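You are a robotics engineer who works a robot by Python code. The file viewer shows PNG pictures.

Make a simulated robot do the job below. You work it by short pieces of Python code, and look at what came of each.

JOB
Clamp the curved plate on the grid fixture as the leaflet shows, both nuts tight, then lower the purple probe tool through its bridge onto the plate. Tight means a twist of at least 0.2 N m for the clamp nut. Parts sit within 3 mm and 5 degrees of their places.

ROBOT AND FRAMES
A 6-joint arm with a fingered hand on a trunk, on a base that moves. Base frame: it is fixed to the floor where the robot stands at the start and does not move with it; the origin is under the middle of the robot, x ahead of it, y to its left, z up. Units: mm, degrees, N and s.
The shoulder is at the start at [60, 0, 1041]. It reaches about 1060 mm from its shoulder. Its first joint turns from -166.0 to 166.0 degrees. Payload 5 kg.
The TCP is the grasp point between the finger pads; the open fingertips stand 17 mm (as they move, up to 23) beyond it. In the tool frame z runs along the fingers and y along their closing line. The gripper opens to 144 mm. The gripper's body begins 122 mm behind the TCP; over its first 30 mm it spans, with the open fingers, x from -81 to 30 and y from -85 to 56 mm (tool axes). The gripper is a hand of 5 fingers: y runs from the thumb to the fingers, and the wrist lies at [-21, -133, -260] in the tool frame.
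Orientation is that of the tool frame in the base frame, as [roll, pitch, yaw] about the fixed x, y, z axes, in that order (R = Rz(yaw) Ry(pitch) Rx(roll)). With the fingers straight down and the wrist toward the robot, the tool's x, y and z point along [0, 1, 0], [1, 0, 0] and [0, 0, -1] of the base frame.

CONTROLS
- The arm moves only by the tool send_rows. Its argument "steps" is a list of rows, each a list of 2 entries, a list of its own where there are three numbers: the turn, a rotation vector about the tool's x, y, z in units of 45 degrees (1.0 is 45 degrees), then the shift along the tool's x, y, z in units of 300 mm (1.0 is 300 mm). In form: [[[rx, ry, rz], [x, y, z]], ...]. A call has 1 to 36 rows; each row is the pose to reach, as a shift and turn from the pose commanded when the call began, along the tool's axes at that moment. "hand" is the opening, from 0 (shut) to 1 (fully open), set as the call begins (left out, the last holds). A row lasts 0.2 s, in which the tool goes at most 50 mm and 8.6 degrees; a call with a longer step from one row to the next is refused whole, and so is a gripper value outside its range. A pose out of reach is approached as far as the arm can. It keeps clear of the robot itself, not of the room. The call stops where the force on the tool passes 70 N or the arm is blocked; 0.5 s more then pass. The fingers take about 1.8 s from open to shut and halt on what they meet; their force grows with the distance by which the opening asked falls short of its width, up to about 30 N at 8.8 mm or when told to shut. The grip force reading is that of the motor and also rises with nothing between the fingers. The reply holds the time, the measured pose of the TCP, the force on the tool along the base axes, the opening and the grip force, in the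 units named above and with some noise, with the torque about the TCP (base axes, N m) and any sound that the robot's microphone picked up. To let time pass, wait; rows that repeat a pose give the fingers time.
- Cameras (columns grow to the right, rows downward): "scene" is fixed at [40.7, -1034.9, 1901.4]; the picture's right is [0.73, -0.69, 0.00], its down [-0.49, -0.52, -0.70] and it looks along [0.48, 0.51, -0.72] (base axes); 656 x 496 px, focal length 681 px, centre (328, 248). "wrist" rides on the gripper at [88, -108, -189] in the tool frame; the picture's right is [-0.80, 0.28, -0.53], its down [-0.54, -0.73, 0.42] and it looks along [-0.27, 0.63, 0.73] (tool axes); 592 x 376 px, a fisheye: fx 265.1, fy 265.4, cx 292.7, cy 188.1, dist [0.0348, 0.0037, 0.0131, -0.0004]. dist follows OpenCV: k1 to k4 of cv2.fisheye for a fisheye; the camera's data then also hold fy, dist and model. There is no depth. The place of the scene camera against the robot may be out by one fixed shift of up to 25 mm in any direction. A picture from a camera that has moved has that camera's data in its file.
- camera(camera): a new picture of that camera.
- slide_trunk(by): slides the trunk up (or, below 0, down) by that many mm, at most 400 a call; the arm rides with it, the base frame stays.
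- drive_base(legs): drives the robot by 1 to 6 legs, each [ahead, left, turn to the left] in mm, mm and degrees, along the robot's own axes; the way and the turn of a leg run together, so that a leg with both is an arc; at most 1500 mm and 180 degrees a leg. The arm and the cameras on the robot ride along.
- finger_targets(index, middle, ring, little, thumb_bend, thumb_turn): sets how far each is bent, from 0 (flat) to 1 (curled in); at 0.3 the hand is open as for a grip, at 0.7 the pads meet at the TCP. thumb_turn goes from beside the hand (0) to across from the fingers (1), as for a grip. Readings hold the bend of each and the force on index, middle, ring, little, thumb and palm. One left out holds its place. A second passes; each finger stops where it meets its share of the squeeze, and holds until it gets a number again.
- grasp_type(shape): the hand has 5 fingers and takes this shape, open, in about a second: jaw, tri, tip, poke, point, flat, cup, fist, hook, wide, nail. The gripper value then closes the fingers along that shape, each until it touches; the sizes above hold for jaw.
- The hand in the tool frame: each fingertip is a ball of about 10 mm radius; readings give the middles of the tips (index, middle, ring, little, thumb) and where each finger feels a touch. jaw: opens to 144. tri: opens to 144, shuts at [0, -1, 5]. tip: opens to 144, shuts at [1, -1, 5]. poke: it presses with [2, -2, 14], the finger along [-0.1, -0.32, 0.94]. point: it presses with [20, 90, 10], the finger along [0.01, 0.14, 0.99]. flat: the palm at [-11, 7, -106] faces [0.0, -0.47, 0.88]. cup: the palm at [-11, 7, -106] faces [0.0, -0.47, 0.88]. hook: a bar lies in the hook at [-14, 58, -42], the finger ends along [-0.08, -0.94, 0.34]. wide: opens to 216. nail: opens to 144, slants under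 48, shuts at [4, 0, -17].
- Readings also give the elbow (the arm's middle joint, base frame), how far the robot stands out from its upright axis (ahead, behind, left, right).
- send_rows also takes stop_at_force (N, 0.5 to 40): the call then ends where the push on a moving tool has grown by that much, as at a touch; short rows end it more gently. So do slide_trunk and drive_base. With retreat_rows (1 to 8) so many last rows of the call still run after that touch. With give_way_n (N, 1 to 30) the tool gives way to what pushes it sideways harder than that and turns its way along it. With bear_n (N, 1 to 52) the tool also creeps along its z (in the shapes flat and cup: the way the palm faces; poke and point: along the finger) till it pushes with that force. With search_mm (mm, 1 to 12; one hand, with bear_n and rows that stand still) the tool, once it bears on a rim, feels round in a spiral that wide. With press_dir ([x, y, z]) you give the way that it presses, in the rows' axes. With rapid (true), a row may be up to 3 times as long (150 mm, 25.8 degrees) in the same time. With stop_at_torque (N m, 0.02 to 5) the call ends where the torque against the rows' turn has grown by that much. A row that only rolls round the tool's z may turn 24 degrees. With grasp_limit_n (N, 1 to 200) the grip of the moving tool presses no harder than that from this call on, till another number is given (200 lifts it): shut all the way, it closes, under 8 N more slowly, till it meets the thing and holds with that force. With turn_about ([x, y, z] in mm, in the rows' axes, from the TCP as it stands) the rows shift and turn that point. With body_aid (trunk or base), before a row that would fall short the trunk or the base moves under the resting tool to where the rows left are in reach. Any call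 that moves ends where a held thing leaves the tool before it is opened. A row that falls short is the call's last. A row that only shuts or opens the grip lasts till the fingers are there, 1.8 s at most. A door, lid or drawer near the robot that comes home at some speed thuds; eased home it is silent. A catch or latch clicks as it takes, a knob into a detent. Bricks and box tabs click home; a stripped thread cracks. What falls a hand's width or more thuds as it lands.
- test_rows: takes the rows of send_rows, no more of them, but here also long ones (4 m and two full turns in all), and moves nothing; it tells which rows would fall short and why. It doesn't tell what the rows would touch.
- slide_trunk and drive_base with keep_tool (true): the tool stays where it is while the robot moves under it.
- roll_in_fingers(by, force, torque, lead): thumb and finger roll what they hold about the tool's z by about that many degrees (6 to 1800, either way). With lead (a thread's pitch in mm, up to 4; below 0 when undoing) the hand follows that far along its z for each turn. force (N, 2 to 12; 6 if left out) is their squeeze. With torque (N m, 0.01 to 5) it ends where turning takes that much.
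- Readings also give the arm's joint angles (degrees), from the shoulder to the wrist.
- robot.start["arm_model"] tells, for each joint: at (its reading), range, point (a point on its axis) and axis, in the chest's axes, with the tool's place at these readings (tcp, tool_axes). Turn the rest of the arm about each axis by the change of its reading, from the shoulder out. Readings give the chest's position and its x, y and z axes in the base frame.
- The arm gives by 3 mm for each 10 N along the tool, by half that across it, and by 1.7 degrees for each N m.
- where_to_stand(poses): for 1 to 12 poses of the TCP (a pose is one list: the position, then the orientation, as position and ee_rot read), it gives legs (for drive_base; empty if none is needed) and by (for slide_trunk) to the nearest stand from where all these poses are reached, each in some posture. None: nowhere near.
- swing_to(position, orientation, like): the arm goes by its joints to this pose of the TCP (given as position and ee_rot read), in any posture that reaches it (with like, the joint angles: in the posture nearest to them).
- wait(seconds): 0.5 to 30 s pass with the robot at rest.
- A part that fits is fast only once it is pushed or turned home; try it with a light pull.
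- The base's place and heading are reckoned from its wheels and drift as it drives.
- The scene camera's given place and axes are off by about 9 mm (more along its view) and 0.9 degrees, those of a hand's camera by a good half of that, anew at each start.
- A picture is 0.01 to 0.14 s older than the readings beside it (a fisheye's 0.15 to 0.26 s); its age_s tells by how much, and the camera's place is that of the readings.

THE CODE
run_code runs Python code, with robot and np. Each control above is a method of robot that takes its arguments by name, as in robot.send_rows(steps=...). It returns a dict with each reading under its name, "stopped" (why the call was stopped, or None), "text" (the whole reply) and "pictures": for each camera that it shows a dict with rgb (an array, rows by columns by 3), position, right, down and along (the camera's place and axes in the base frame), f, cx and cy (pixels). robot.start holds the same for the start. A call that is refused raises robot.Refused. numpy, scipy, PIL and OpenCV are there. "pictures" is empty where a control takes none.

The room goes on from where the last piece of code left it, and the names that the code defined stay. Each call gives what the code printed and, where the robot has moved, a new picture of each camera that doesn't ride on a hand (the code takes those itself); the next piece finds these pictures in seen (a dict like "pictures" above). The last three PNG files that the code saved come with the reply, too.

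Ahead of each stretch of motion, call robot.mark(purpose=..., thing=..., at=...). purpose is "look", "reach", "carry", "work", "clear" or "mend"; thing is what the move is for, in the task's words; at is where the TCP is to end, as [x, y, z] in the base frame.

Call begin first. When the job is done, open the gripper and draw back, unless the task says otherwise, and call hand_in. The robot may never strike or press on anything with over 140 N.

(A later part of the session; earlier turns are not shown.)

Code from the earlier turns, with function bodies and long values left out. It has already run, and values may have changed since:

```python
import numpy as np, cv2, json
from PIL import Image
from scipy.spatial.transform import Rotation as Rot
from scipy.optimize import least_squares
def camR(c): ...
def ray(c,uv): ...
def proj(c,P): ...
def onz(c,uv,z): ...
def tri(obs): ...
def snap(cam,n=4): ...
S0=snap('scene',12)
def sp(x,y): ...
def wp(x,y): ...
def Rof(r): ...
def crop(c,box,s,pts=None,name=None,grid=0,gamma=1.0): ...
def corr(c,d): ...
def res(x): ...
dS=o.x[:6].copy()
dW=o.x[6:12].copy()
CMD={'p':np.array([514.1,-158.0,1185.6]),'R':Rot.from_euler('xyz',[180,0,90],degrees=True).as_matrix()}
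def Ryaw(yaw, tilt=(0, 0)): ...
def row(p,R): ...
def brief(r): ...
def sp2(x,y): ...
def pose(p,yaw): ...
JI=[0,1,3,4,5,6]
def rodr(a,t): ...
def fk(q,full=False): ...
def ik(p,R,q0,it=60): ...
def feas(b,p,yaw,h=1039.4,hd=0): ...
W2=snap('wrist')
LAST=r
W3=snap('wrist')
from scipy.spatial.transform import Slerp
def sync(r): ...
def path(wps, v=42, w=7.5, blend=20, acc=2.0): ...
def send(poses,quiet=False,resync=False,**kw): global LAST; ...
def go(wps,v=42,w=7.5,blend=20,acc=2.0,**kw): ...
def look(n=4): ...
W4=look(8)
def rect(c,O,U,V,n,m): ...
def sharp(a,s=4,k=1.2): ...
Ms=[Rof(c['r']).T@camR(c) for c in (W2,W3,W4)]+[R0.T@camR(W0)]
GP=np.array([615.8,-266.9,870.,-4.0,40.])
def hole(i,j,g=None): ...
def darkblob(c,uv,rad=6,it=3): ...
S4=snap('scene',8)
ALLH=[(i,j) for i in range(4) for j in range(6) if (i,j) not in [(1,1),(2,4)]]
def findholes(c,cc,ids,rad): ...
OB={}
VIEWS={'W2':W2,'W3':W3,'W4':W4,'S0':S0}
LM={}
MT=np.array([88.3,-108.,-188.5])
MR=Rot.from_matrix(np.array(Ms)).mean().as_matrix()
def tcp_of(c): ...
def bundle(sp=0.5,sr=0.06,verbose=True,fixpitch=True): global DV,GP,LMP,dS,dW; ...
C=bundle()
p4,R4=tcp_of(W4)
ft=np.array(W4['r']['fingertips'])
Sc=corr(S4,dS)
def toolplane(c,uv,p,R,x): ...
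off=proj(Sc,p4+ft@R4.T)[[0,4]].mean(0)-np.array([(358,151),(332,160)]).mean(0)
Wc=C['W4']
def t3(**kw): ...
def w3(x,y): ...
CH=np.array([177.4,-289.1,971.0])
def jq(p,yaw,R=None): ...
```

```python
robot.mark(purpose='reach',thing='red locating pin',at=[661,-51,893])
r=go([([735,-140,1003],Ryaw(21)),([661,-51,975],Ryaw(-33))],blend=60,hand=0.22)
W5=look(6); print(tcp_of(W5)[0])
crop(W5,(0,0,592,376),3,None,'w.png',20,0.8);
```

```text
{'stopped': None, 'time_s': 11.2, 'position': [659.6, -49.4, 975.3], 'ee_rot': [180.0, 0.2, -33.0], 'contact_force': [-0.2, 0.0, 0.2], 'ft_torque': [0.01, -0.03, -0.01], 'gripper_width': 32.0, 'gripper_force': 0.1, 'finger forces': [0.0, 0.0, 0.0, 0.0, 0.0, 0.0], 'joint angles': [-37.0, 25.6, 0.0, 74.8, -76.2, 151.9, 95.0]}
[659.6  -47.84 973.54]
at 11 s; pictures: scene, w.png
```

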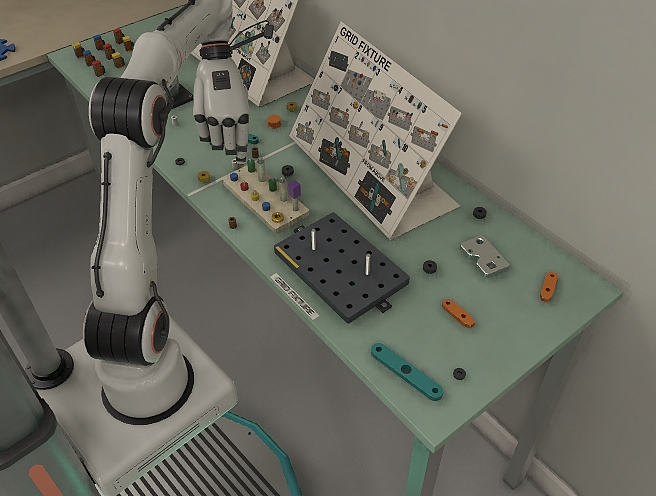

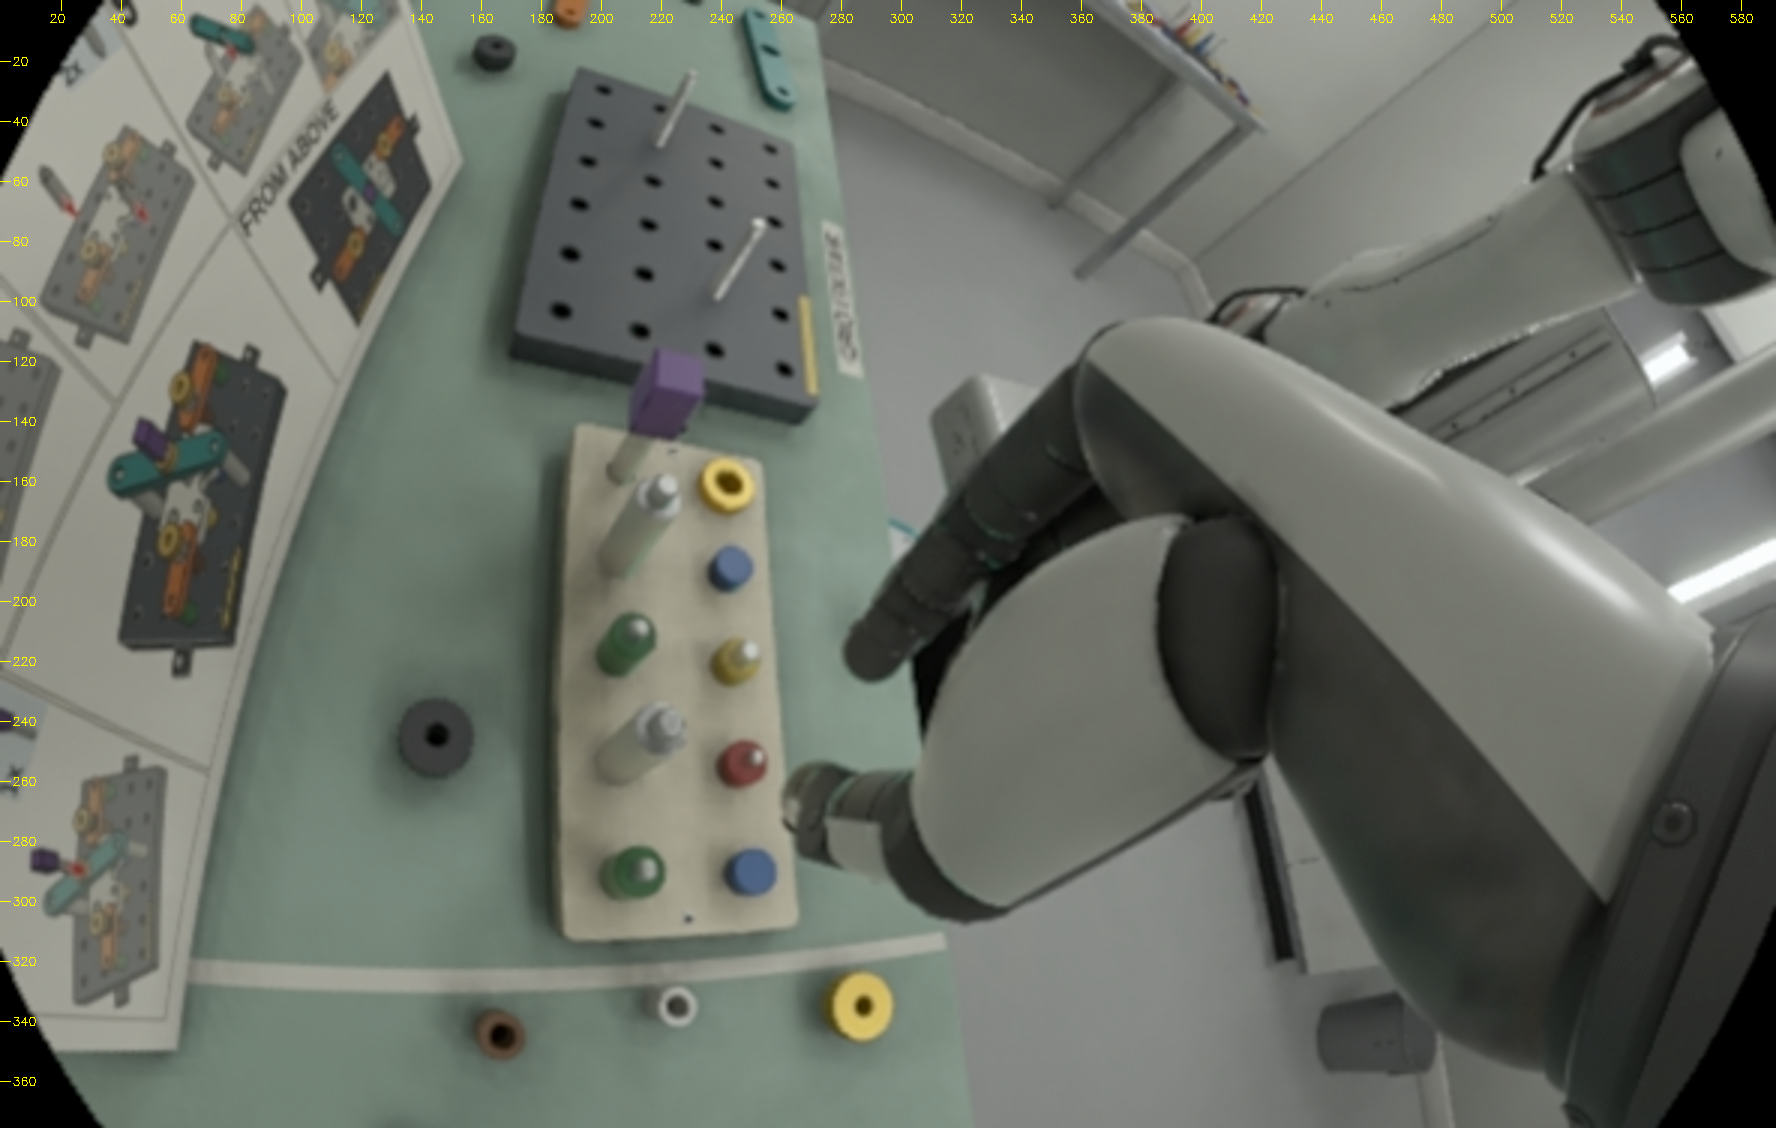

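```python
VIEWS['W5']=W5
Wc=corr(W5,dW)
print(proj(Wc,[hole(3,0),hole(0,0)]),w3(561,310),w3(784,368))
sh=np.array(w3(561,310))-proj(Wc,hole(3,0))[0]
OB['W5']={}
for h in ALLH:
    if h in [(2,5),(0,3)]: continue
    u=proj(Wc,hole(*h))[0]+sh; v=darkblob(W5,u,5.5)
    if v is not None: OB['W5'][h]=v
LM['bnut']={k:darkblob(VIEWS[k],u,rad) for k,u,rad in [('W4',w3(292,765),7),('W5',w3(436,736),7)]}
print(LM)
C=bundle()
p5,R5=tcp_of(W5); ft=np.array(W5['r']['fingertips'])
crop(W5,(170,110,320,330),7,proj(corr(W5,dW),p5+ft@R5.T),'a.png',10,0.8);
```

```text
[[181.95 106.07]
 [258.49 124.84]] (186.5, 102.83333333333333) (260.8333333333333, 122.16666666666667)
{'bnut': {'W4': array([ 97.08, 255.05]), 'W5': array([145.28, 244.61])}}
dW [ 5.23  4.89  0.21 -0.09  0.03 -0.4 ] +- [2.48 1.97 3.22 0.19 0.12 0.18]
dS [-18.66  11.55   1.68  -0.87  -0.79  -0.06]
GP [ 605.04 -258.53  880.42   -4.01   40.  ] +- [0.77 0.98 4.38 0.21 0.01]
W3 22 rms 0.09 [-0.56  0.18  0.54 -0.09  0.03  0.11]
W4 6 rms 0.06 [ 0.25  0.09  0.01 -0.04  0.05  0.03]
S0 20 rms 0.07 None
W5 20 rms 0.12 [ 0.33 -0.2  -0.56  0.27 -0.09 -0.5 ]
bnut [769.77 -68.13 877.12] 0.44
at 11 s; pictures: a.png
```

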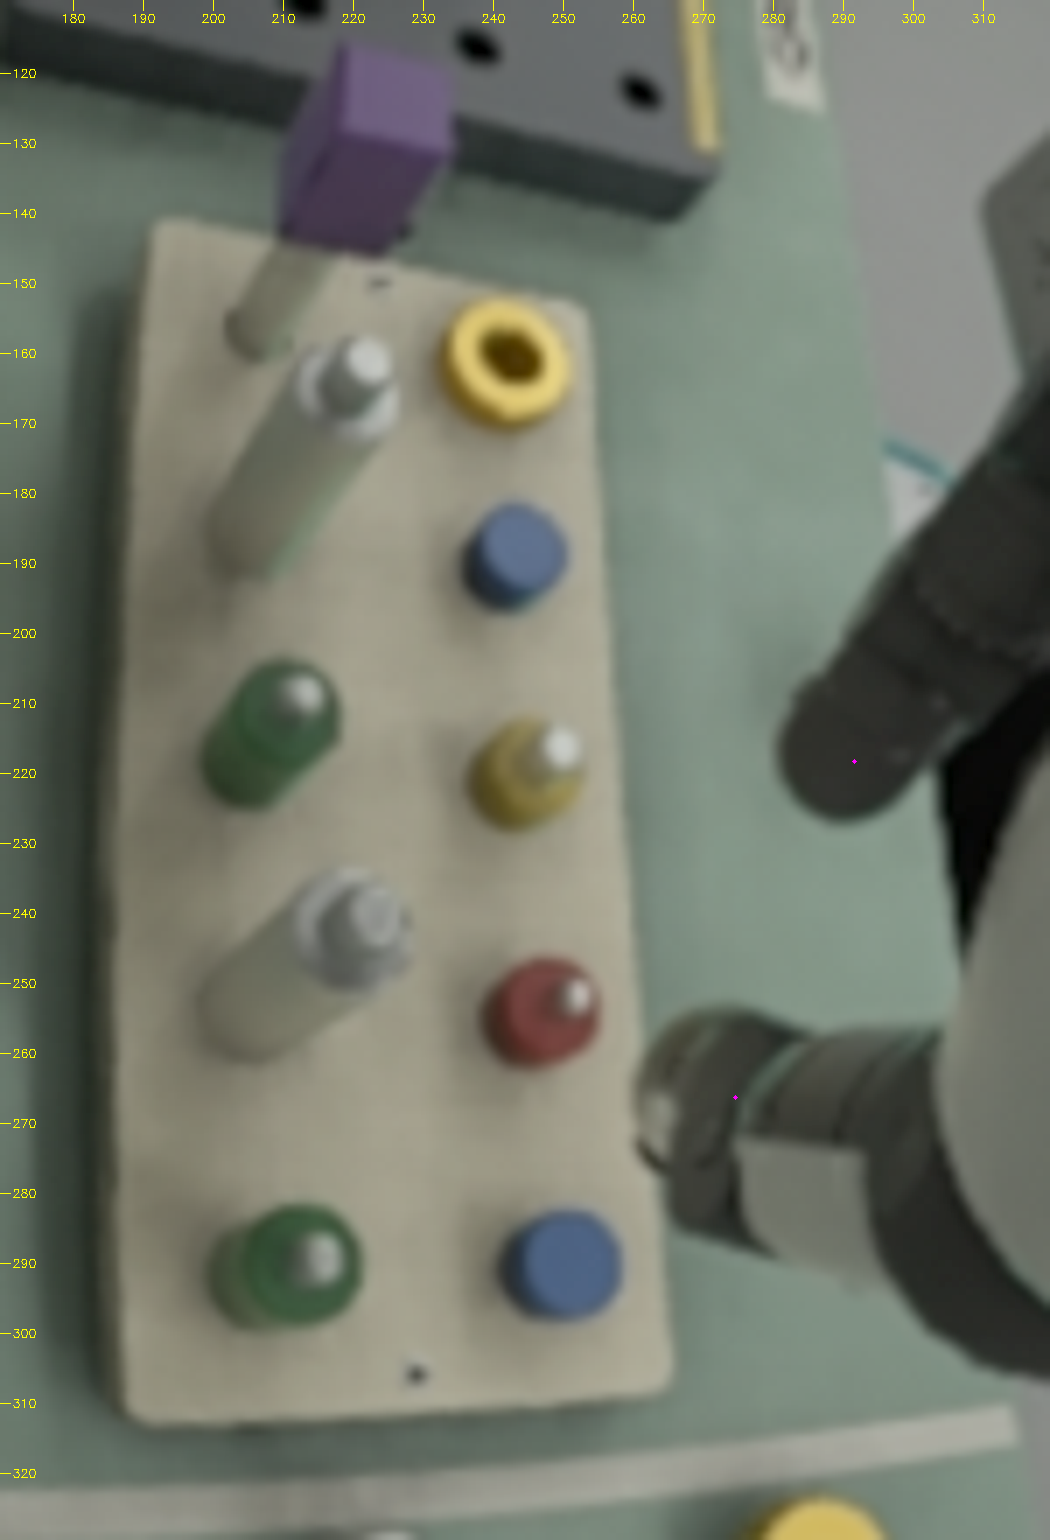

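```python
r=robot.wait(seconds=0.5); LAST=r; brief(r)
W6=look(6); print(tcp_of(W6)[0], np.degrees(Rot.from_matrix(camR(W5).T@camR(W6)).as_rotvec()), W6['age_s'])
o6={h:darkblob(W6,u,5.5) for h,u in OB['W5'].items()}
print(np.mean([o6[h]-OB['W5'][h] for h in o6],0), darkblob(W6,LM['bnut']['W5'],7)-LM['bnut']['W5'])
print(r['text'])
for c in (W3,W4,W5,W6):
    q=np.array(c['r']['joint angles'])[JI]; p,R=fk(q); A=np.array(c['r']['chest axes']).T
    pf=A@p+c['r']['chest position']; pc,Rc=tcp_of(c)
    print('fk',pf,'read',c['r']['position'],'cam',pc,np.degrees(Rot.from_matrix((A@R).T@Rc).as_rotvec()),np.degrees(Rot.from_matrix(Rof(c['r']).T@Rc).as_rotvec()))
```

```text
{'stopped': None, 'time_s': 11.7, 'position': [659.8, -49.5, 975.3], 'ee_rot': [-180.0, 0.5, -32.9], 'contact_force': [0.1, 0.1, -0.1], 'ft_torque': [0.0, 0.03, 0.0], 'gripper_width': 32.0, 'gripper_force': 0.1, 'finger forces': [0.1, 0.1, 0.0, 0.0, 0.0, 0.1], 'joint angles': [-37.0, 25.6, 0.0, 74.8, -76.1, 151.9, 94.8]}
[659.81 -47.96 973.51] [-0.03  0.05 -0.21] 0.25
[-2.55 -2.43] [-1.85 -0.82]
time_s: 11.7
position: [659.8, -49.5, 975.3]
ee_rot: [-180.0, 0.5, -32.9]
contact_force: [0.1, 0.1, -0.1]
mean force: [-0.13, 0.18, -0.11]
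ft_torque: [0.0, 0.03, 0.0]
gripper_width: 32.0
gripper_force: 0.1
shape: tip
bend: [0.61, 0.93, 0.95, 0.96, 0.61, 1.0]
finger forces: [0.1, 0.1, 0.0, 0.0, 0.0, 0.1]
fingertips: [[-0.1, 24.8, 6.0], [-12.6, -4.5, -66.7], [-35.4, -9.7, -77.6], [-51.7, -12.4, -86.5], [0.1, -27.2, 3.9]]
joint angles: [-37.0, 25.6, 0.0, 74.8, -76.1, 151.9, 94.8]
elbow: [387.6, -176.2, 1274.7]
trunk travel left (down, up): [-380.0, 210.0]
robot x, y, heading: [179.4, -289.3, 0.1]
stands out: [645.0, 319.0, 429.0, 319.0]
chest position: [177.1, -287.9, 969.8]
chest axes: [[1.0, 0.0012, -0.0009], [-0.0012, 1.0, -0.0013], [0.0009, 0.0013, 1.0]]
fk [ 691.36 -447.47 1118.03] read [692.4, -447.3, 1117.3] cam [ 692.57 -448.04 1116.19] [ 0.04  0.04 -0.17] [ 0.01  0.09 -0.1 ]
fk [ 806.82 -227.9   990.66] read [807.4, -228.4, 991.2] cam [ 807.84 -227.36  989.88] [-0.1  -0.03  0.03] [ 0.06 -0.08 -0.01]
fk [659.23 -49.41 975.46] read [659.6, -49.4, 975.3] cam [659.6  -47.84 973.54] [-0.22 -0.05 -0.  ] [-0.16 -0.02  0.03]
fk [658.8  -48.89 975.3 ] read [659.8, -49.5, 975.3] cam [659.81 -47.96 973.51] [-0.2  -0.01  0.02] [-0.1   0.1   0.02]
at 12 s; pictures: scene
```

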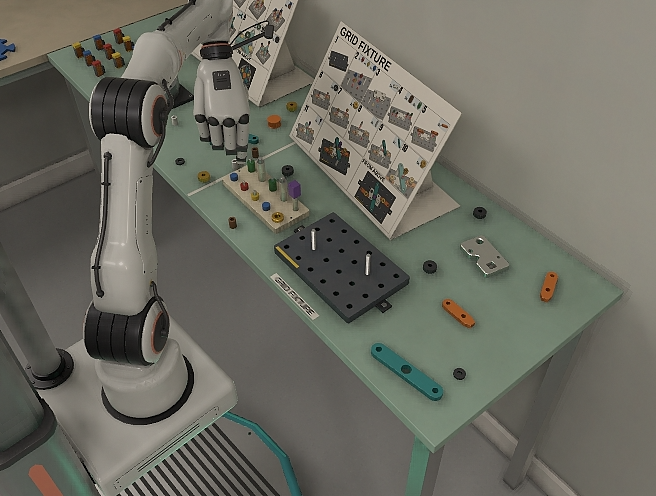

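```python
del VIEWS['W5']; del OB['W5']; VIEWS['W6']=W6; OB['W6']=o6
LM['bnut']={'W4':LM['bnut']['W4'],'W6':darkblob(W6,LM['bnut']['W5'],7),'S0':np.array(sp2(1100,631))}
STALE={'W3':3,'W4':5}; TIPOB=[]
def bundle(sp=0.4,sr=0.05,verbose=True,fixpitch=True):
    global dW,dS,GP,DV,LMP
    wv=[k for k in VIEWS if k[0]=='W']; ln=list(LM); sc=np.array([STALE.get(k,1) for k in wv])[:,None]
    def cams(x):
        d={k:corr(corr(VIEWS[k],x[17+6*n:23+6*n]),x[:6]) for n,k in enumerate(wv)}
        d['S0']=corr(S0,x[6:12]); return d
    cm={k:v for k,v in W6.items() if k in('f','fy','cx','cy','dist','model')}; cm.update(position=MT,right=MR[:,0],down=MR[:,1],along=MR[:,2])
    def res(x):
        C=cams(x); r=[]
        for k,ob in OB.items():
            if len(ob): r.append(((proj(C[k],[hole(*h,x[12:17]) for h in ob])-np.array(list(ob.values())))/0.2).ravel())
        L=x[17+6*len(wv):].reshape(-1,3)
        for n,p in zip(ln,L):
            for k,uv in LM[n].items(): r.append((proj(C[k],p)[0]-uv)/0.4)
        for p,uv,s in TIPOB: r.append((proj(corr(cm,x[:6]),p)[0]-uv)/s)
        r.append(x[:3]/4); r.append(x[3:6]/.45); r.append(x[6:9]/20); r.append(x[9:12]/.8)
        r.append([(x[16]-40)/(0.01 if fixpitch else 2)])
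        v=x[17:17+6*len(wv)].reshape(-1,6)/sc; r.append((v[:,:3]/sp).ravel()); r.append((v[:,3:]/sr).ravel())
        return np.concatenate(r)
    x0=np.r_[dW,dS,GP,np.zeros(6*len(wv))]
    C=cams(x0)
    for n in ln: x0=np.r_[x0,tri([(C[k],uv) for k,uv in LM[n].items()])[0]]
    o=least_squares(res,x0,loss='soft_l1',f_scale=2,x_scale='jac'); x=o.x
    dW,dS,GP=x[:6].copy(),x[6:12].copy(),x[12:17].copy(); DV={k:x[17+6*n:23+6*n] for n,k in enumerate(wv)}
    LMP=dict(zip(ln,x[17+6*len(wv):].reshape(-1,3))); C=cams(x)
    sd=np.sqrt(np.diag(np.linalg.inv(o.jac.T@o.jac)))
    if verbose:
        print('dW',dW,'+-',sd[:6]); print('dS',dS); print('GP',GP,'+-',sd[12:17])
        for k,ob in OB.items():
            if len(ob): print(k,len(ob),'rms %.2f'%np.sqrt(((proj(C[k],[hole(*h) for h in ob])-np.array(list(ob.values())))**2).mean()),DV.get(k))
        for n in ln: print(n,LMP[n],'%.2f'%max(np.abs(proj(C[k],LMP[n])[0]-uv).max() for k,uv in LM[n].items()))
        for p,uv,s in TIPOB: print('tip res',proj(corr(cm,x[:6]),p)[0]-uv)
    return C
C=bundle()
MT=np.array([88.3,-108.,-187.6])
TIPOB=[(np.array([0.2,24.8,7.0]),(289.9,217.6),1.2),(np.array([0.1,-27.2,5.0]),(272.6,265.6),1.5)]
C=bundle()
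crop(W6,(190,140,310,310),9,None,'a.png',10,0.8);
crop(S0,(222,150,306,230),14,None,'b.png',5,0.8);
```

```text
dW [ 5.35  3.03  1.1  -0.35  0.23 -0.4 ] +- [2.66 1.99 3.22 0.2  0.17 0.26]
dS [-18.08  11.68   1.31  -0.88  -0.74  -0.01]
GP [ 606.11 -260.    880.54   -4.08   40.  ] +- [0.97 1.36 4.37 0.34 0.01]
W3 22 rms 0.05 [-0.62  0.2   0.63 -0.1   0.01  0.03]
W4 6 rms 0.05 [ 0.89  0.74  1.19  0.03 -0.03  0.01]
S0 20 rms 0.07 None
W6 20 rms 0.06 [ 0.08 -0.02 -0.1   0.01  0.   -0.01]
bnut [770.9  -69.84 876.71] 0.06
dW [ 5.36  3.52  0.8  -0.42  0.27 -0.31] +- [0.96 1.08 2.   0.18 0.15 0.23]
dS [-20.7   11.71   1.43  -0.88  -0.66   0.08]
GP [ 605.71 -259.24  880.44   -4.2    40.  ] +- [0.89 1.09 2.13 0.3  0.01]
W3 22 rms 0.06 [-1.14 -0.06  0.53 -0.08 -0.02  0.06]
W4 6 rms 0.05 [ 0.5   0.28  1.17  0.05 -0.03  0.02]
S0 20 rms 0.07 None
W6 20 rms 0.06 [ 0.08 -0.09 -0.07  0.01  0.   -0.01]
bnut [770.91 -69.36 876.56] 0.06
tip res [0.07 0.43]
tip res [0.63 0.92]
at 12 s; pictures: a.png, b.png
```

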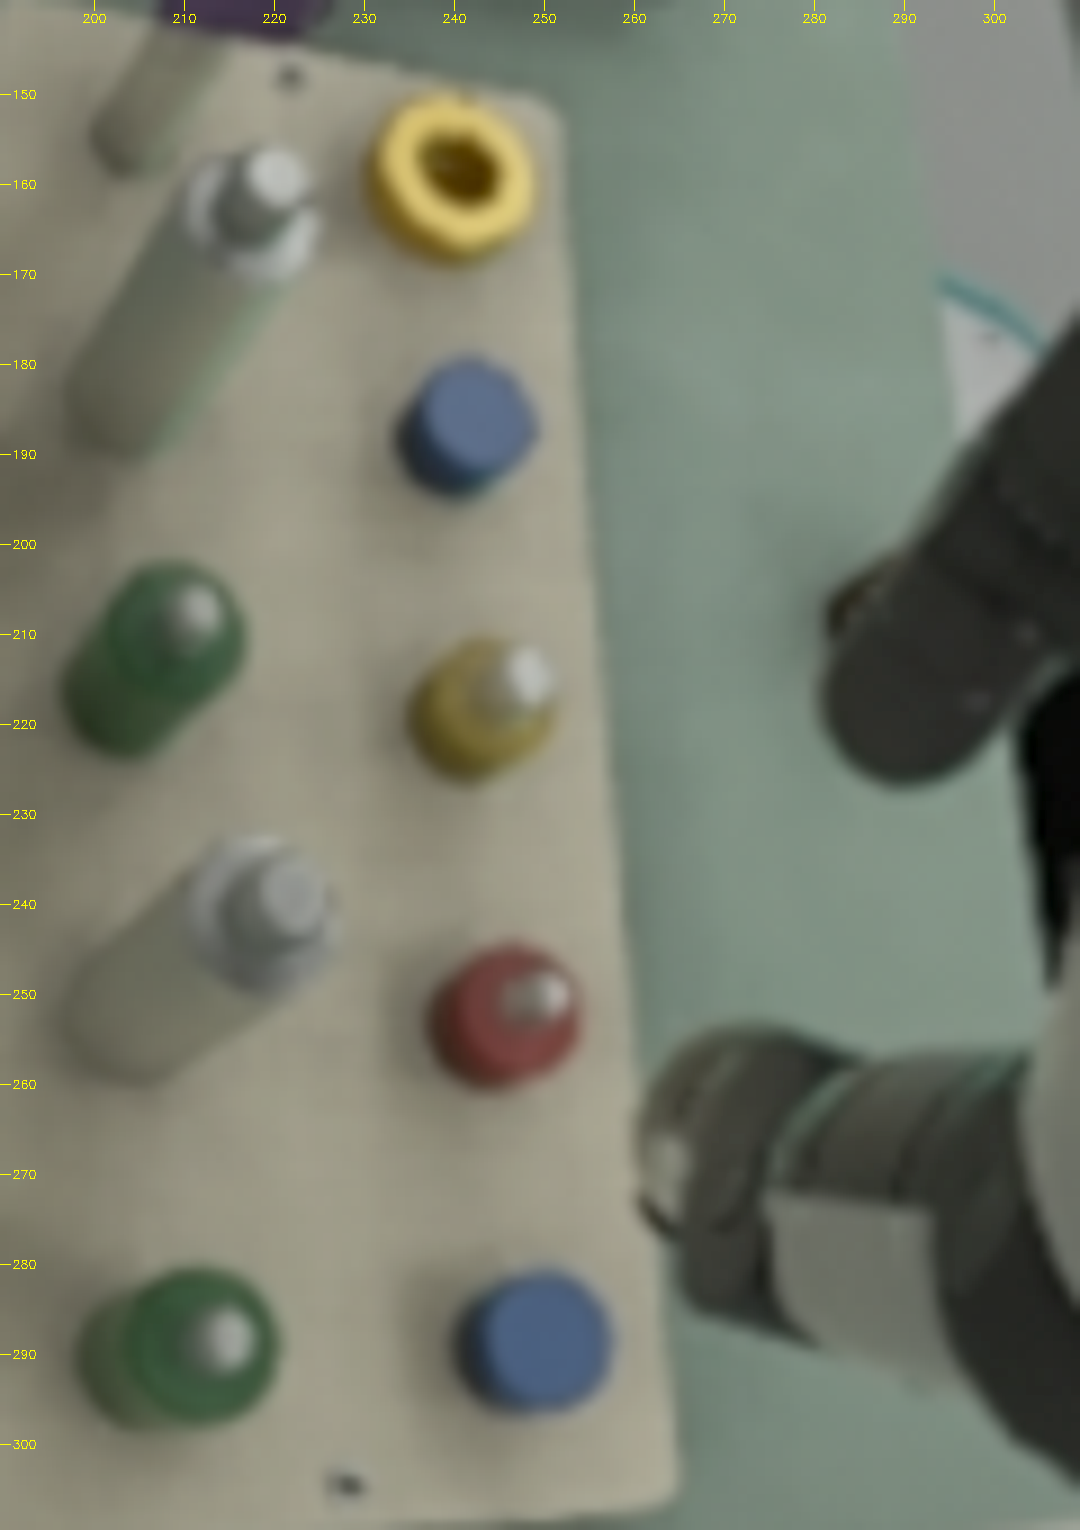

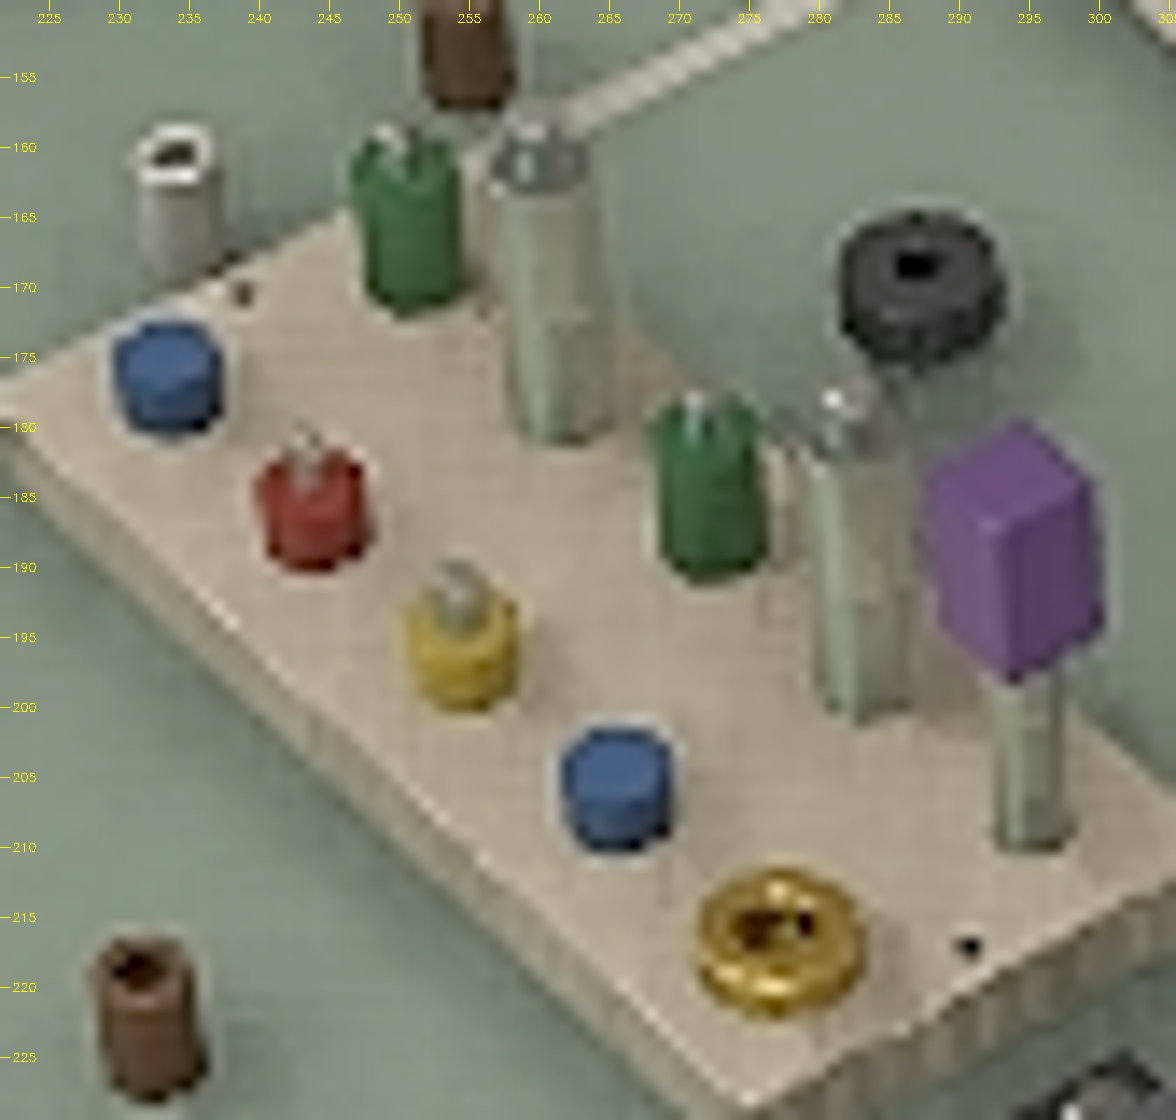

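```python
LM['scr1']={'W6':np.array((227.9,304.5)),'S0':np.array((238.8,170.4))}
LM['scr2']={'W6':np.array((221.8,148.1)),'S0':np.array((290.7,217.0))}
tops={'blue1':((250.2,288.3),(233.4,175.1)),'red':((246.9,251.7),(243.6,184.3)),'yellow':((244.2,217.7),(254.3,194.0)),'blue2':((242.7,186.0),(265.4,204.2)),'bush':((240.7,158.5),(277.2,215.7)),'green1':((212.1,289.1),(250.3,161.8)),'green2':((209.1,209.6),(271.8,180.6)),'post1':((219.1,241.3),(260,161.2)),'post2':((217.6,163.2),(282.3,180.2))}
for k,(a,b) in tops.items(): LM[k]={'W6':np.array(a),'S0':np.array(b)}
C=bundle()
def circ(p,r,n=40):
    t=np.linspace(0,2*np.pi,n,endpoint=False); return np.array(p)+r*np.c_[np.cos(t),np.sin(t),0*t]
def overlay(c,box,s,curves,name=None,gamma=.8,grid=10):
    a=crop(c,box,s,None,None,grid,gamma); x0,y0=int(box[0]),int(box[1])
    for cv in curves:
        uv=(proj(c,cv)-[x0,y0]+.5)*s
        for u in uv: cv2.circle(a,(int(round(u[0])),int(round(u[1]))),1,(255,0,255),-1)
    if name: Image.fromarray(a).save(name)
    return a
zr=(LMP['scr1'][2]+LMP['scr2'][2])/2
cv=[]
for k in tops:
    p=LMP[k]; rr=12 if k=='bush' else 8
    cv+=[circ(p,rr,24),circ([p[0],p[1],zr],rr,24)]
overlay(C['W6'],(190,140,270,310),9,cv,'a.png');
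```

```text
dW [ 5.35  3.51  0.82 -0.42  0.27 -0.32] +- [0.95 1.08 2.   0.18 0.15 0.23]
dS [-21.16  11.78   1.5   -0.88  -0.64   0.06]
GP [ 605.69 -259.27  880.35   -4.19   40.  ] +- [0.89 1.08 2.1  0.3  0.01]
W3 22 rms 0.06 [-1.18 -0.04  0.58 -0.08 -0.02  0.06]
W4 6 rms 0.05 [ 0.48  0.33  1.23  0.05 -0.04  0.03]
S0 20 rms 0.07 None
W6 20 rms 0.06 [ 0.08 -0.1  -0.08  0.01  0.   -0.01]
bnut [770.88 -69.36 876.41] 0.06
scr1 [685.43   0.9  877.23] 0.01
scr2 [ 670.67 -198.28  877.91] 0.05
blue1 [660.06 -13.42 886.96] 0.02
red [657.2  -55.24 887.66] 0.21
yellow [654.34 -96.62 887.59] 0.18
blue2 [ 650.83 -138.67  887.77] 0.02
bush [ 647.57 -180.98  884.99] 0.24
green1 [707.93 -16.56 900.24] 0.01
green2 [ 701.78 -100.81  900.6 ] 0.13
post1 [704.46 -58.62 929.02] 0.24
post2 [ 698.51 -142.4   929.86] 0.06
tip res [0.07 0.42]
tip res [0.62 0.92]
at 12 s; pictures: a.png
```

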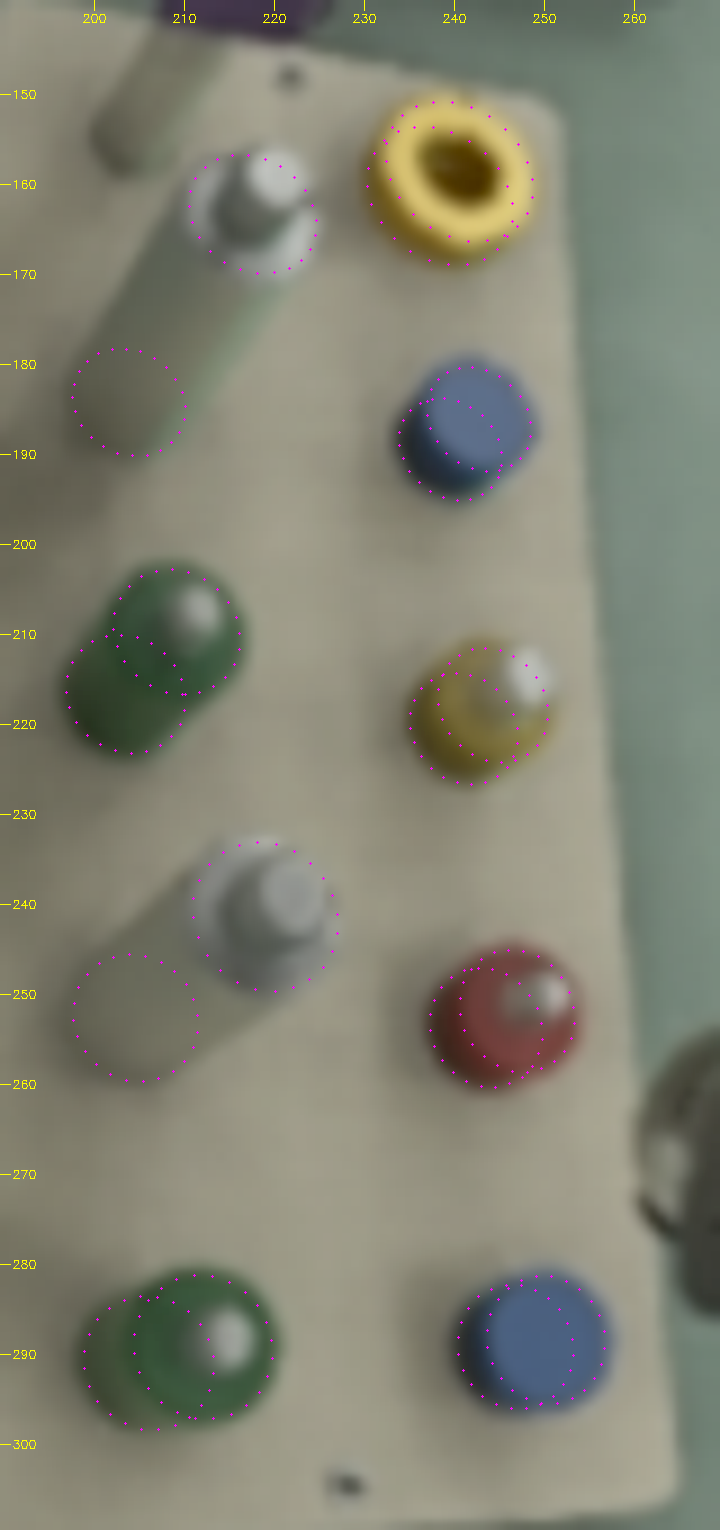

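```python
OFF=np.zeros(3)
def setoff(c):
    global OFF
    p,R=tcp_of(c); OFF=p-CMD['p']; print('tcp',p,'OFF',OFF,'rot off',np.degrees(Rot.from_matrix(CMD['R'].T@R).as_rotvec()))
def gos(wps,hold=2,v=42,w=7.5,blend=20,acc=2.0,**kw):
    ps=path([(np.array(p,float)-OFF,R) for p,R in wps],v,w,blend,acc); ps+= [ps[-1]]*hold
    assert len(ps)<=36,len(ps)
    return send(ps,**kw)
def cam(c): return corr(c,dW)
def tcp_for(pt,yaw,loc=(0,-1.1,0)): return np.array(pt,float)-Ryaw(yaw)@np.array(loc,float)
setoff(W6)
ZR=877.3
RED=np.array([657.2,-55.2,ZR])
t=tcp_for(RED+[0,0,22],-33)
r=gos([(t,Ryaw(-33))],v=25,hand=0.18)
W7=look(); setoff(W7); print(t, r['fingertips'])
p7,R7=tcp_of(W7)
overlay(cam(W7),(200,170,340,310),8,[circ(RED,8),circ(RED+[0,0,10],8),p7+np.array(r['fingertips'])@R7.T],'a.png');
```

```text
tcp [659.82 -47.96 974.41] OFF [-1.18  3.04 -0.59] rot off [-0.1  -0.4  -0.08]
{'stopped': None, 'time_s': 13.3, 'position': [657.2, -59.7, 900.1], 'ee_rot': [-180.0, 0.5, -32.9], 'contact_force': [0.5, 0.3, 0.7], 'ft_torque': [0.02, -0.03, 0.04], 'gripper_width': 24.8, 'gripper_force': 0.1, 'finger forces': [0.0, 0.0, 0.0, 0.0, 0.0, 0.0], 'joint angles': [-36.5, 26.6, 0.0, 84.0, -60.3, 131.5, 112.1]}
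tcp [656.77 -57.75 900.42] OFF [-1.02  1.41  0.54] rot off [-0.07 -0.38 -0.14]
[656.6  -56.12 899.3 ] [[-0.4, 22.2, 6.2], [-12.1, -6.0, -67.0], [-34.7, -9.5, -79.3], [-52.4, -12.1, -87.7], [-0.2, -24.0, 4.1]]
at 13 s; pictures: scene, a.png
```

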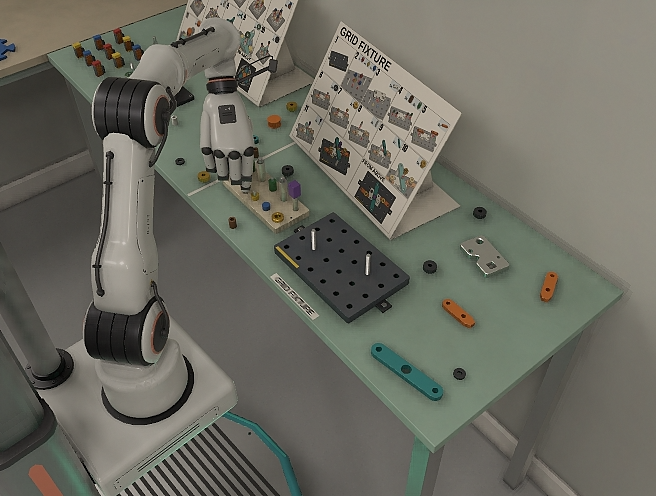

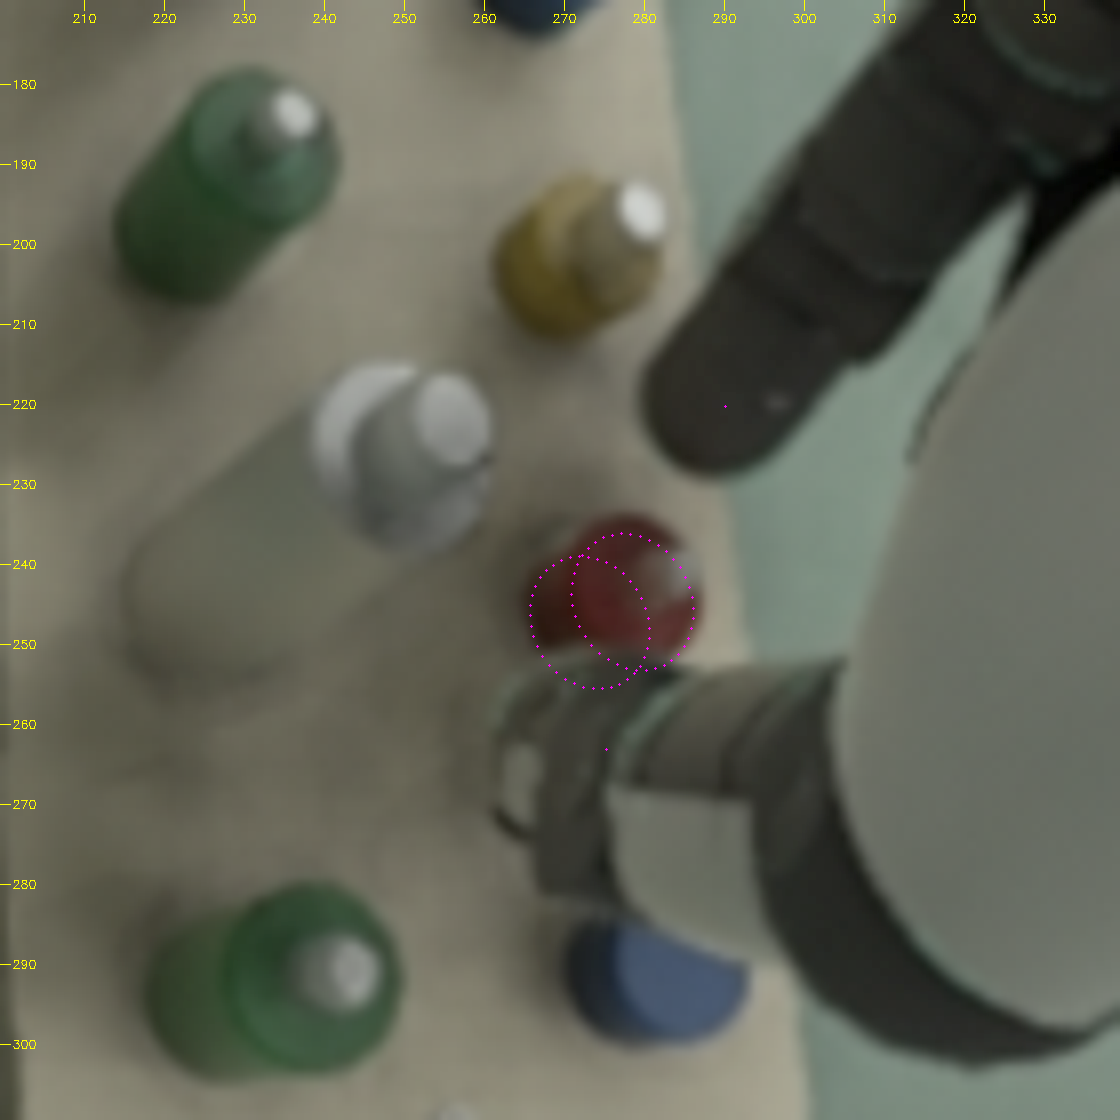

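```python
def autoholes(c,ids=None,rad=5.5,skip=()):
    cc=cam(c); out={}
    for h in (ids or ALLH):
        if h in skip: continue
        u=proj(cc,hole(*h))[0]
        d=np.linalg.norm(hole(*h)-cc['position']); rr=max(4.5,265*4.6/d+2.5)
        v=darkblob(c,u,rr)
        if v is not None and np.linalg.norm(v-u)<4: out[h]=v
    if len(out)>3:
        e=np.array([out[h]-proj(cc,hole(*h))[0] for h in out]); m=np.median(e,0)
        out={h:out[h] for h,ee in zip(list(out),e) if np.linalg.norm(ee-m)<1.0}
    return out
o=autoholes(W7); print(len(o))
crop(W7,(140,0,340,376),4,list(o.values())+list(proj(cam(W7),list(LMP.values()))),'a.png',10,.8);
```

```text
18
at 13 s; pictures: a.png
```

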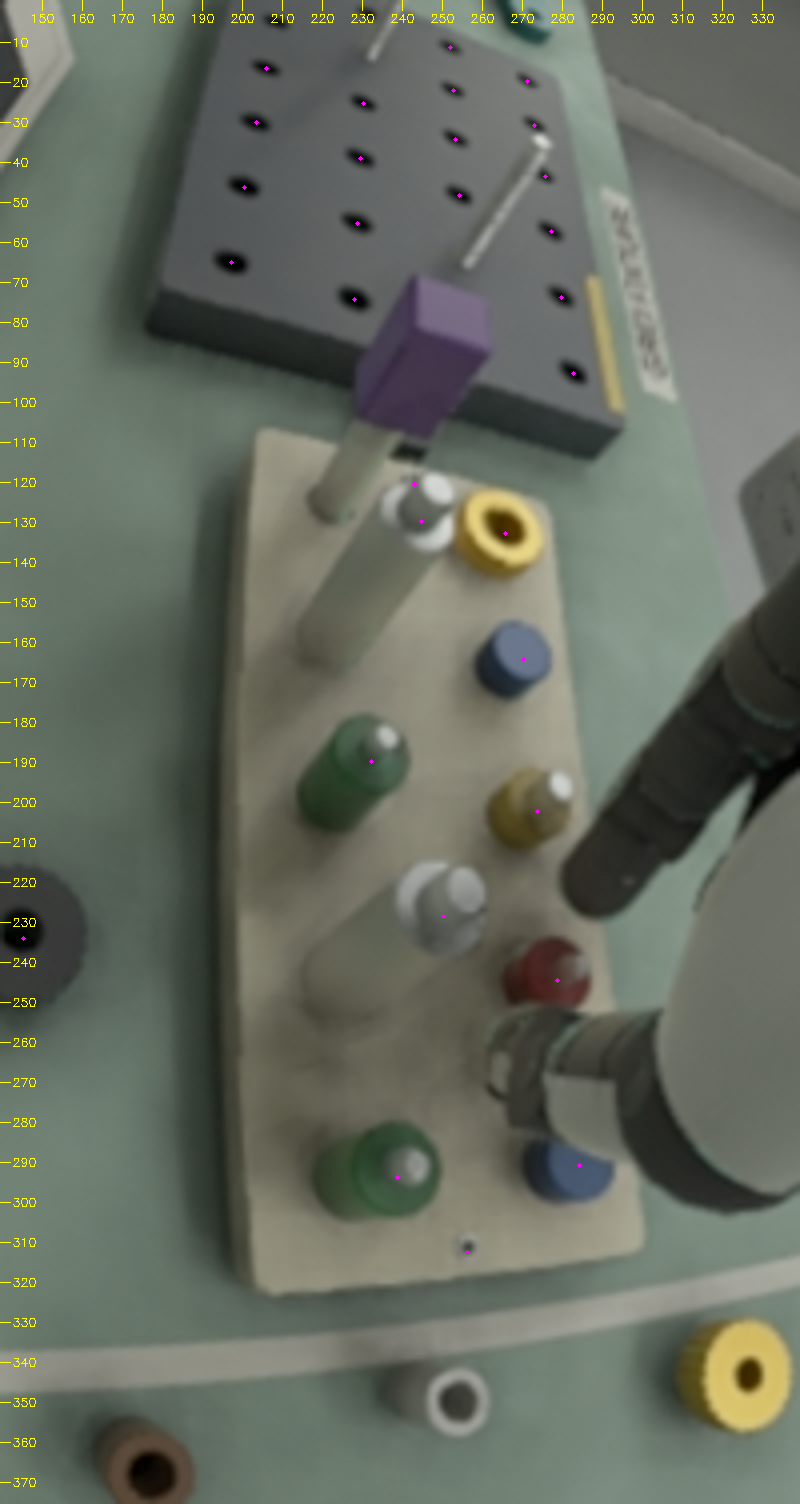

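```python
VIEWS['W7']=W7; o.pop((0,3),None); OB['W7']=o
LM['bnut']['W7']=darkblob(W7,(145,232.5),8); LM['scr1']['W7']=darkblob(W7,(256.3,311),3) if darkblob(W7,(256.3,311),3) is not None else np.array((256.3,311))
LM['green1']['W7']=np.array((238.3,291.5)); LM['green2']['W7']=np.array((232.0,188.3)); LM['red']['W7']=np.array((278.9,242.6)); LM['post1']['W7']=np.array((249.7,226.6))
C=bundle(sp=0.7,sr=0.08)
def true_tcp(c):
    # c: fully corrected camera -> TCP pose
    cm=corr(dict(position=MT,right=MR[:,0],down=MR[:,1],along=MR[:,2]),dW)
    R=camR(c)@camR(cm).T; return c['position']-R@cm['position'],R
for k in ['W6','W7']:
    p,R=true_tcp(C[k]); print(k,p,'read',VIEWS[k]['r']['position'],'given',tcp_of(VIEWS[k])[0],'red in tool',(LMP['red']-p)@R)
```

```text
dW [ 5.24  3.64  0.72 -0.44  0.32 -0.32] +- [0.95 1.21 2.32 0.19 0.16 0.25]
dS [-20.3   11.88   1.09  -0.88  -0.66   0.06]
GP [ 605.7  -259.8   880.56   -4.18   40.  ] +- [1.22 1.2  2.28 0.33 0.01]
W3 22 rms 0.05 [-1.05 -0.41  0.61 -0.1  -0.02  0.01]
W4 6 rms 0.05 [ 1.15  0.36  1.35  0.09 -0.09  0.04]
S0 20 rms 0.07 None
W6 20 rms 0.06 [ 0.06 -0.73 -0.12  0.04 -0.02 -0.03]
W7 17 rms 0.04 [ 0.03  0.62  0.06 -0.03  0.03  0.02]
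bnut [770.94 -69.83 876.49] 0.09
scr1 [685.31   0.71 877.57] 0.18
scr2 [ 670.67 -198.77  878.11] 0.05
blue1 [660.03 -13.85 887.15] 0.03
red [657.1  -55.81 888.11] 0.22
yellow [654.32 -97.08 887.79] 0.17
blue2 [ 650.81 -139.15  887.97] 0.01
bush [ 647.56 -181.47  885.2 ] 0.24
green1 [707.96 -17.18 900.43] 0.20
green2 [ 701.76 -101.16  900.67] 0.16
post1 [704.56 -59.07 929.02] 0.22
post2 [ 698.54 -142.88  930.04] 0.05
tip res [-0.06  0.17]
tip res [0.51 0.64]
W6 [659.91 -48.72 974.85] read [659.8, -49.5, 975.3] given [659.82 -47.96 974.41] red in tool [ 2.08  7.32 86.74]
W7 [656.59 -57.08 900.16] read [657.2, -59.7, 900.1] given [656.77 -57.75 900.42] red in tool [-0.18 -1.35 12.05]
at 13 s; pictures: none, as the robot has not moved
```

```python
OFF=np.array([-1.15,2.2,0.1])
def down(d,step=1.0,force=2.0,**kw):
    n=int(np.ceil(d/step)); p0=CMD['p'].copy(); R=CMD['R']
    ps=[(p0-[0,0,min(d,step*(i+1))],R) for i in range(n)]
    keep=(CMD['p'].copy(),CMD['R'].copy())
    r=send(ps,stop_at_force=force,**kw)
    if r['stopped']:
        # keep the commanded x, y and orientation; take the height from the reading
        CMD['p']=np.array([keep[0][0],keep[0][1],r['position'][2]+min(0,-r['contact_force'][2])*0.3]); CMD['R']=keep[1]
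    return r
r=down(11,1.0,2.0); print(r['text'])
```

```text
{'stopped': "stopped in row 9: the force on the tool changed by as much as was asked; the commanded pose now lies on the row's line, as far along as the tool got", 'time_s': 15.6, 'position': [656.7, -58.3, 894.5], 'ee_rot': [-180.0, 0.5, -32.9], 'contact_force': [-0.2, -0.4, -0.4], 'ft_torque': [-0.03, 0.02, 0.03], 'gripper_width': 24.8, 'gripper_force': 0.0, 'finger forces': [0.1, 0.0, 0.0, 0.0, 0.3, 0.0], 'joint angles': [-36.5, 26.9, 0.0, 84.4, -59.4, 130.2, 113.1]}
time_s: 15.6
position: [656.7, -58.3, 894.5]
ee_rot: [-180.0, 0.5, -32.9]
contact_force: [-0.2, -0.4, -0.4]
ft_torque: [-0.03, 0.02, 0.03]
gripper_width: 24.8
gripper_force: 0.0
shape: tip
bend: [0.63, 0.93, 0.95, 0.96, 0.63, 1.0]
finger forces: [0.1, 0.0, 0.0, 0.0, 0.3, 0.0]
fingertips: [[-0.4, 22.2, 6.2], [-12.1, -6.0, -67.0], [-34.7, -9.5, -79.3], [-52.4, -12.1, -87.7], [-0.2, -24.0, 4.1]]
joint angles: [-36.5, 26.9, 0.0, 84.4, -59.4, 130.2, 113.1]
elbow: [390.0, -174.6, 1269.4]
joints allow a turn about the tool's z of: [70.0, -140.0]
trunk travel left (down, up): [-380.0, 210.0]
robot x, y, heading: [179.4, -289.3, 0.1]
stands out: [642.0, 319.0, 416.0, 319.0]
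chest position: [177.1, -287.9, 969.8]
chest axes: [[1.0, 0.0012, -0.0009], [-0.0012, 1.0, -0.0013], [0.0009, 0.0013, 1.0]]
stopped in row 9: the force on the tool changed by as much as was asked; the commanded pose now lies on the row's line, as far along as the tool got
at 16 s; pictures: scene
```

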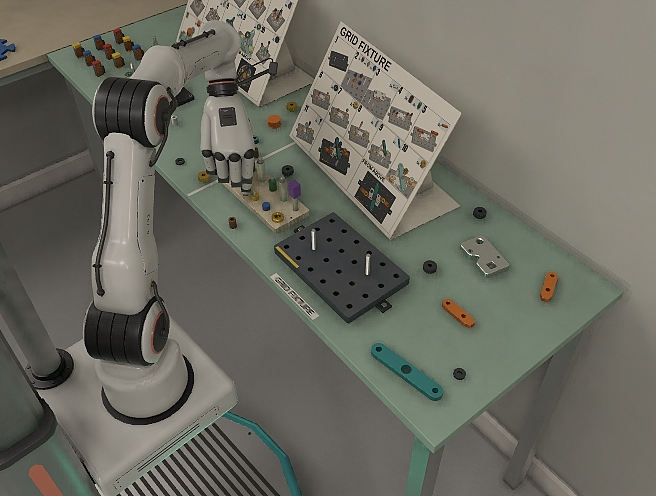

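```python
CMD['p'][2]=894.3
def grip(hand,limit=None,n=1,**kw):
    if limit: kw['grasp_limit_n']=limit
    r=send([(CMD['p'].copy(),CMD['R'])]*n,hand=hand,**kw); print('tips',r['fingertips'][0],r['fingertips'][4]); return r
r=grip(0,10); print(r['text'])
W8=look()
p8,R8=tcp_of(W8)
overlay(cam(W8),(230,190,330,290),10,[circ(RED,8),circ(RED+[0,0,10.5],8),p8+np.array(r['fingertips'])@R8.T],'a.png',0.6);
```

```text
{'stopped': None, 'time_s': 16.5, 'position': [656.7, -58.1, 894.5], 'ee_rot': [-180.0, 0.5, -32.9], 'contact_force': [0.8, 0.2, 0.2], 'ft_torque': [0.0, -0.03, 0.0], 'gripper_width': 13.2, 'gripper_force': 9.8, 'finger forces': [4.5, 0.0, 0.0, 0.0, 5.2, 0.1], 'joint angles': [-36.5, 26.9, 0.0, 84.4, -59.4, 130.3, 113.1]}
tips [1.4, 17.4, 4.4] [-0.5, -16.6, 5.1]
time_s: 16.5
position: [656.7, -58.1, 894.5]
ee_rot: [-180.0, 0.5, -32.9]
contact_force: [0.8, 0.2, 0.2]
mean force: [0.28, 0.27, 0.72]
ft_torque: [0.0, -0.03, 0.0]
gripper_width: 13.2
gripper_force: 9.8
shape: tip
bend: [0.65, 0.94, 0.96, 0.97, 0.67, 1.0]
finger forces: [4.5, 0.0, 0.0, 0.0, 5.2, 0.1]
fingertips: [[1.4, 17.4, 4.4], [-12.1, -4.4, -68.9], [-34.9, -10.0, -80.5], [-52.4, -12.5, -88.9], [-0.5, -16.6, 5.1]]
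touch: [[-0.4, 10.5, 6.4], -, -, -, [-0.5, -9.5, 7.0]]
joint angles: [-36.5, 26.9, 0.0, 84.4, -59.4, 130.3, 113.1]
elbow: [390.0, -174.6, 1269.4]
joints allow a turn about the tool's z of: [70.0, -140.0]
trunk travel left (down, up): [-380.0, 210.0]
robot x, y, heading: [179.4, -289.3, 0.1]
stands out: [642.0, 319.0, 416.0, 319.0]
chest position: [177.1, -287.9, 969.8]
chest axes: [[1.0, 0.0012, -0.0009], [-0.0012, 1.0, -0.0013], [0.0009, 0.0013, 1.0]]
at 16 s; pictures: scene, a.png
```

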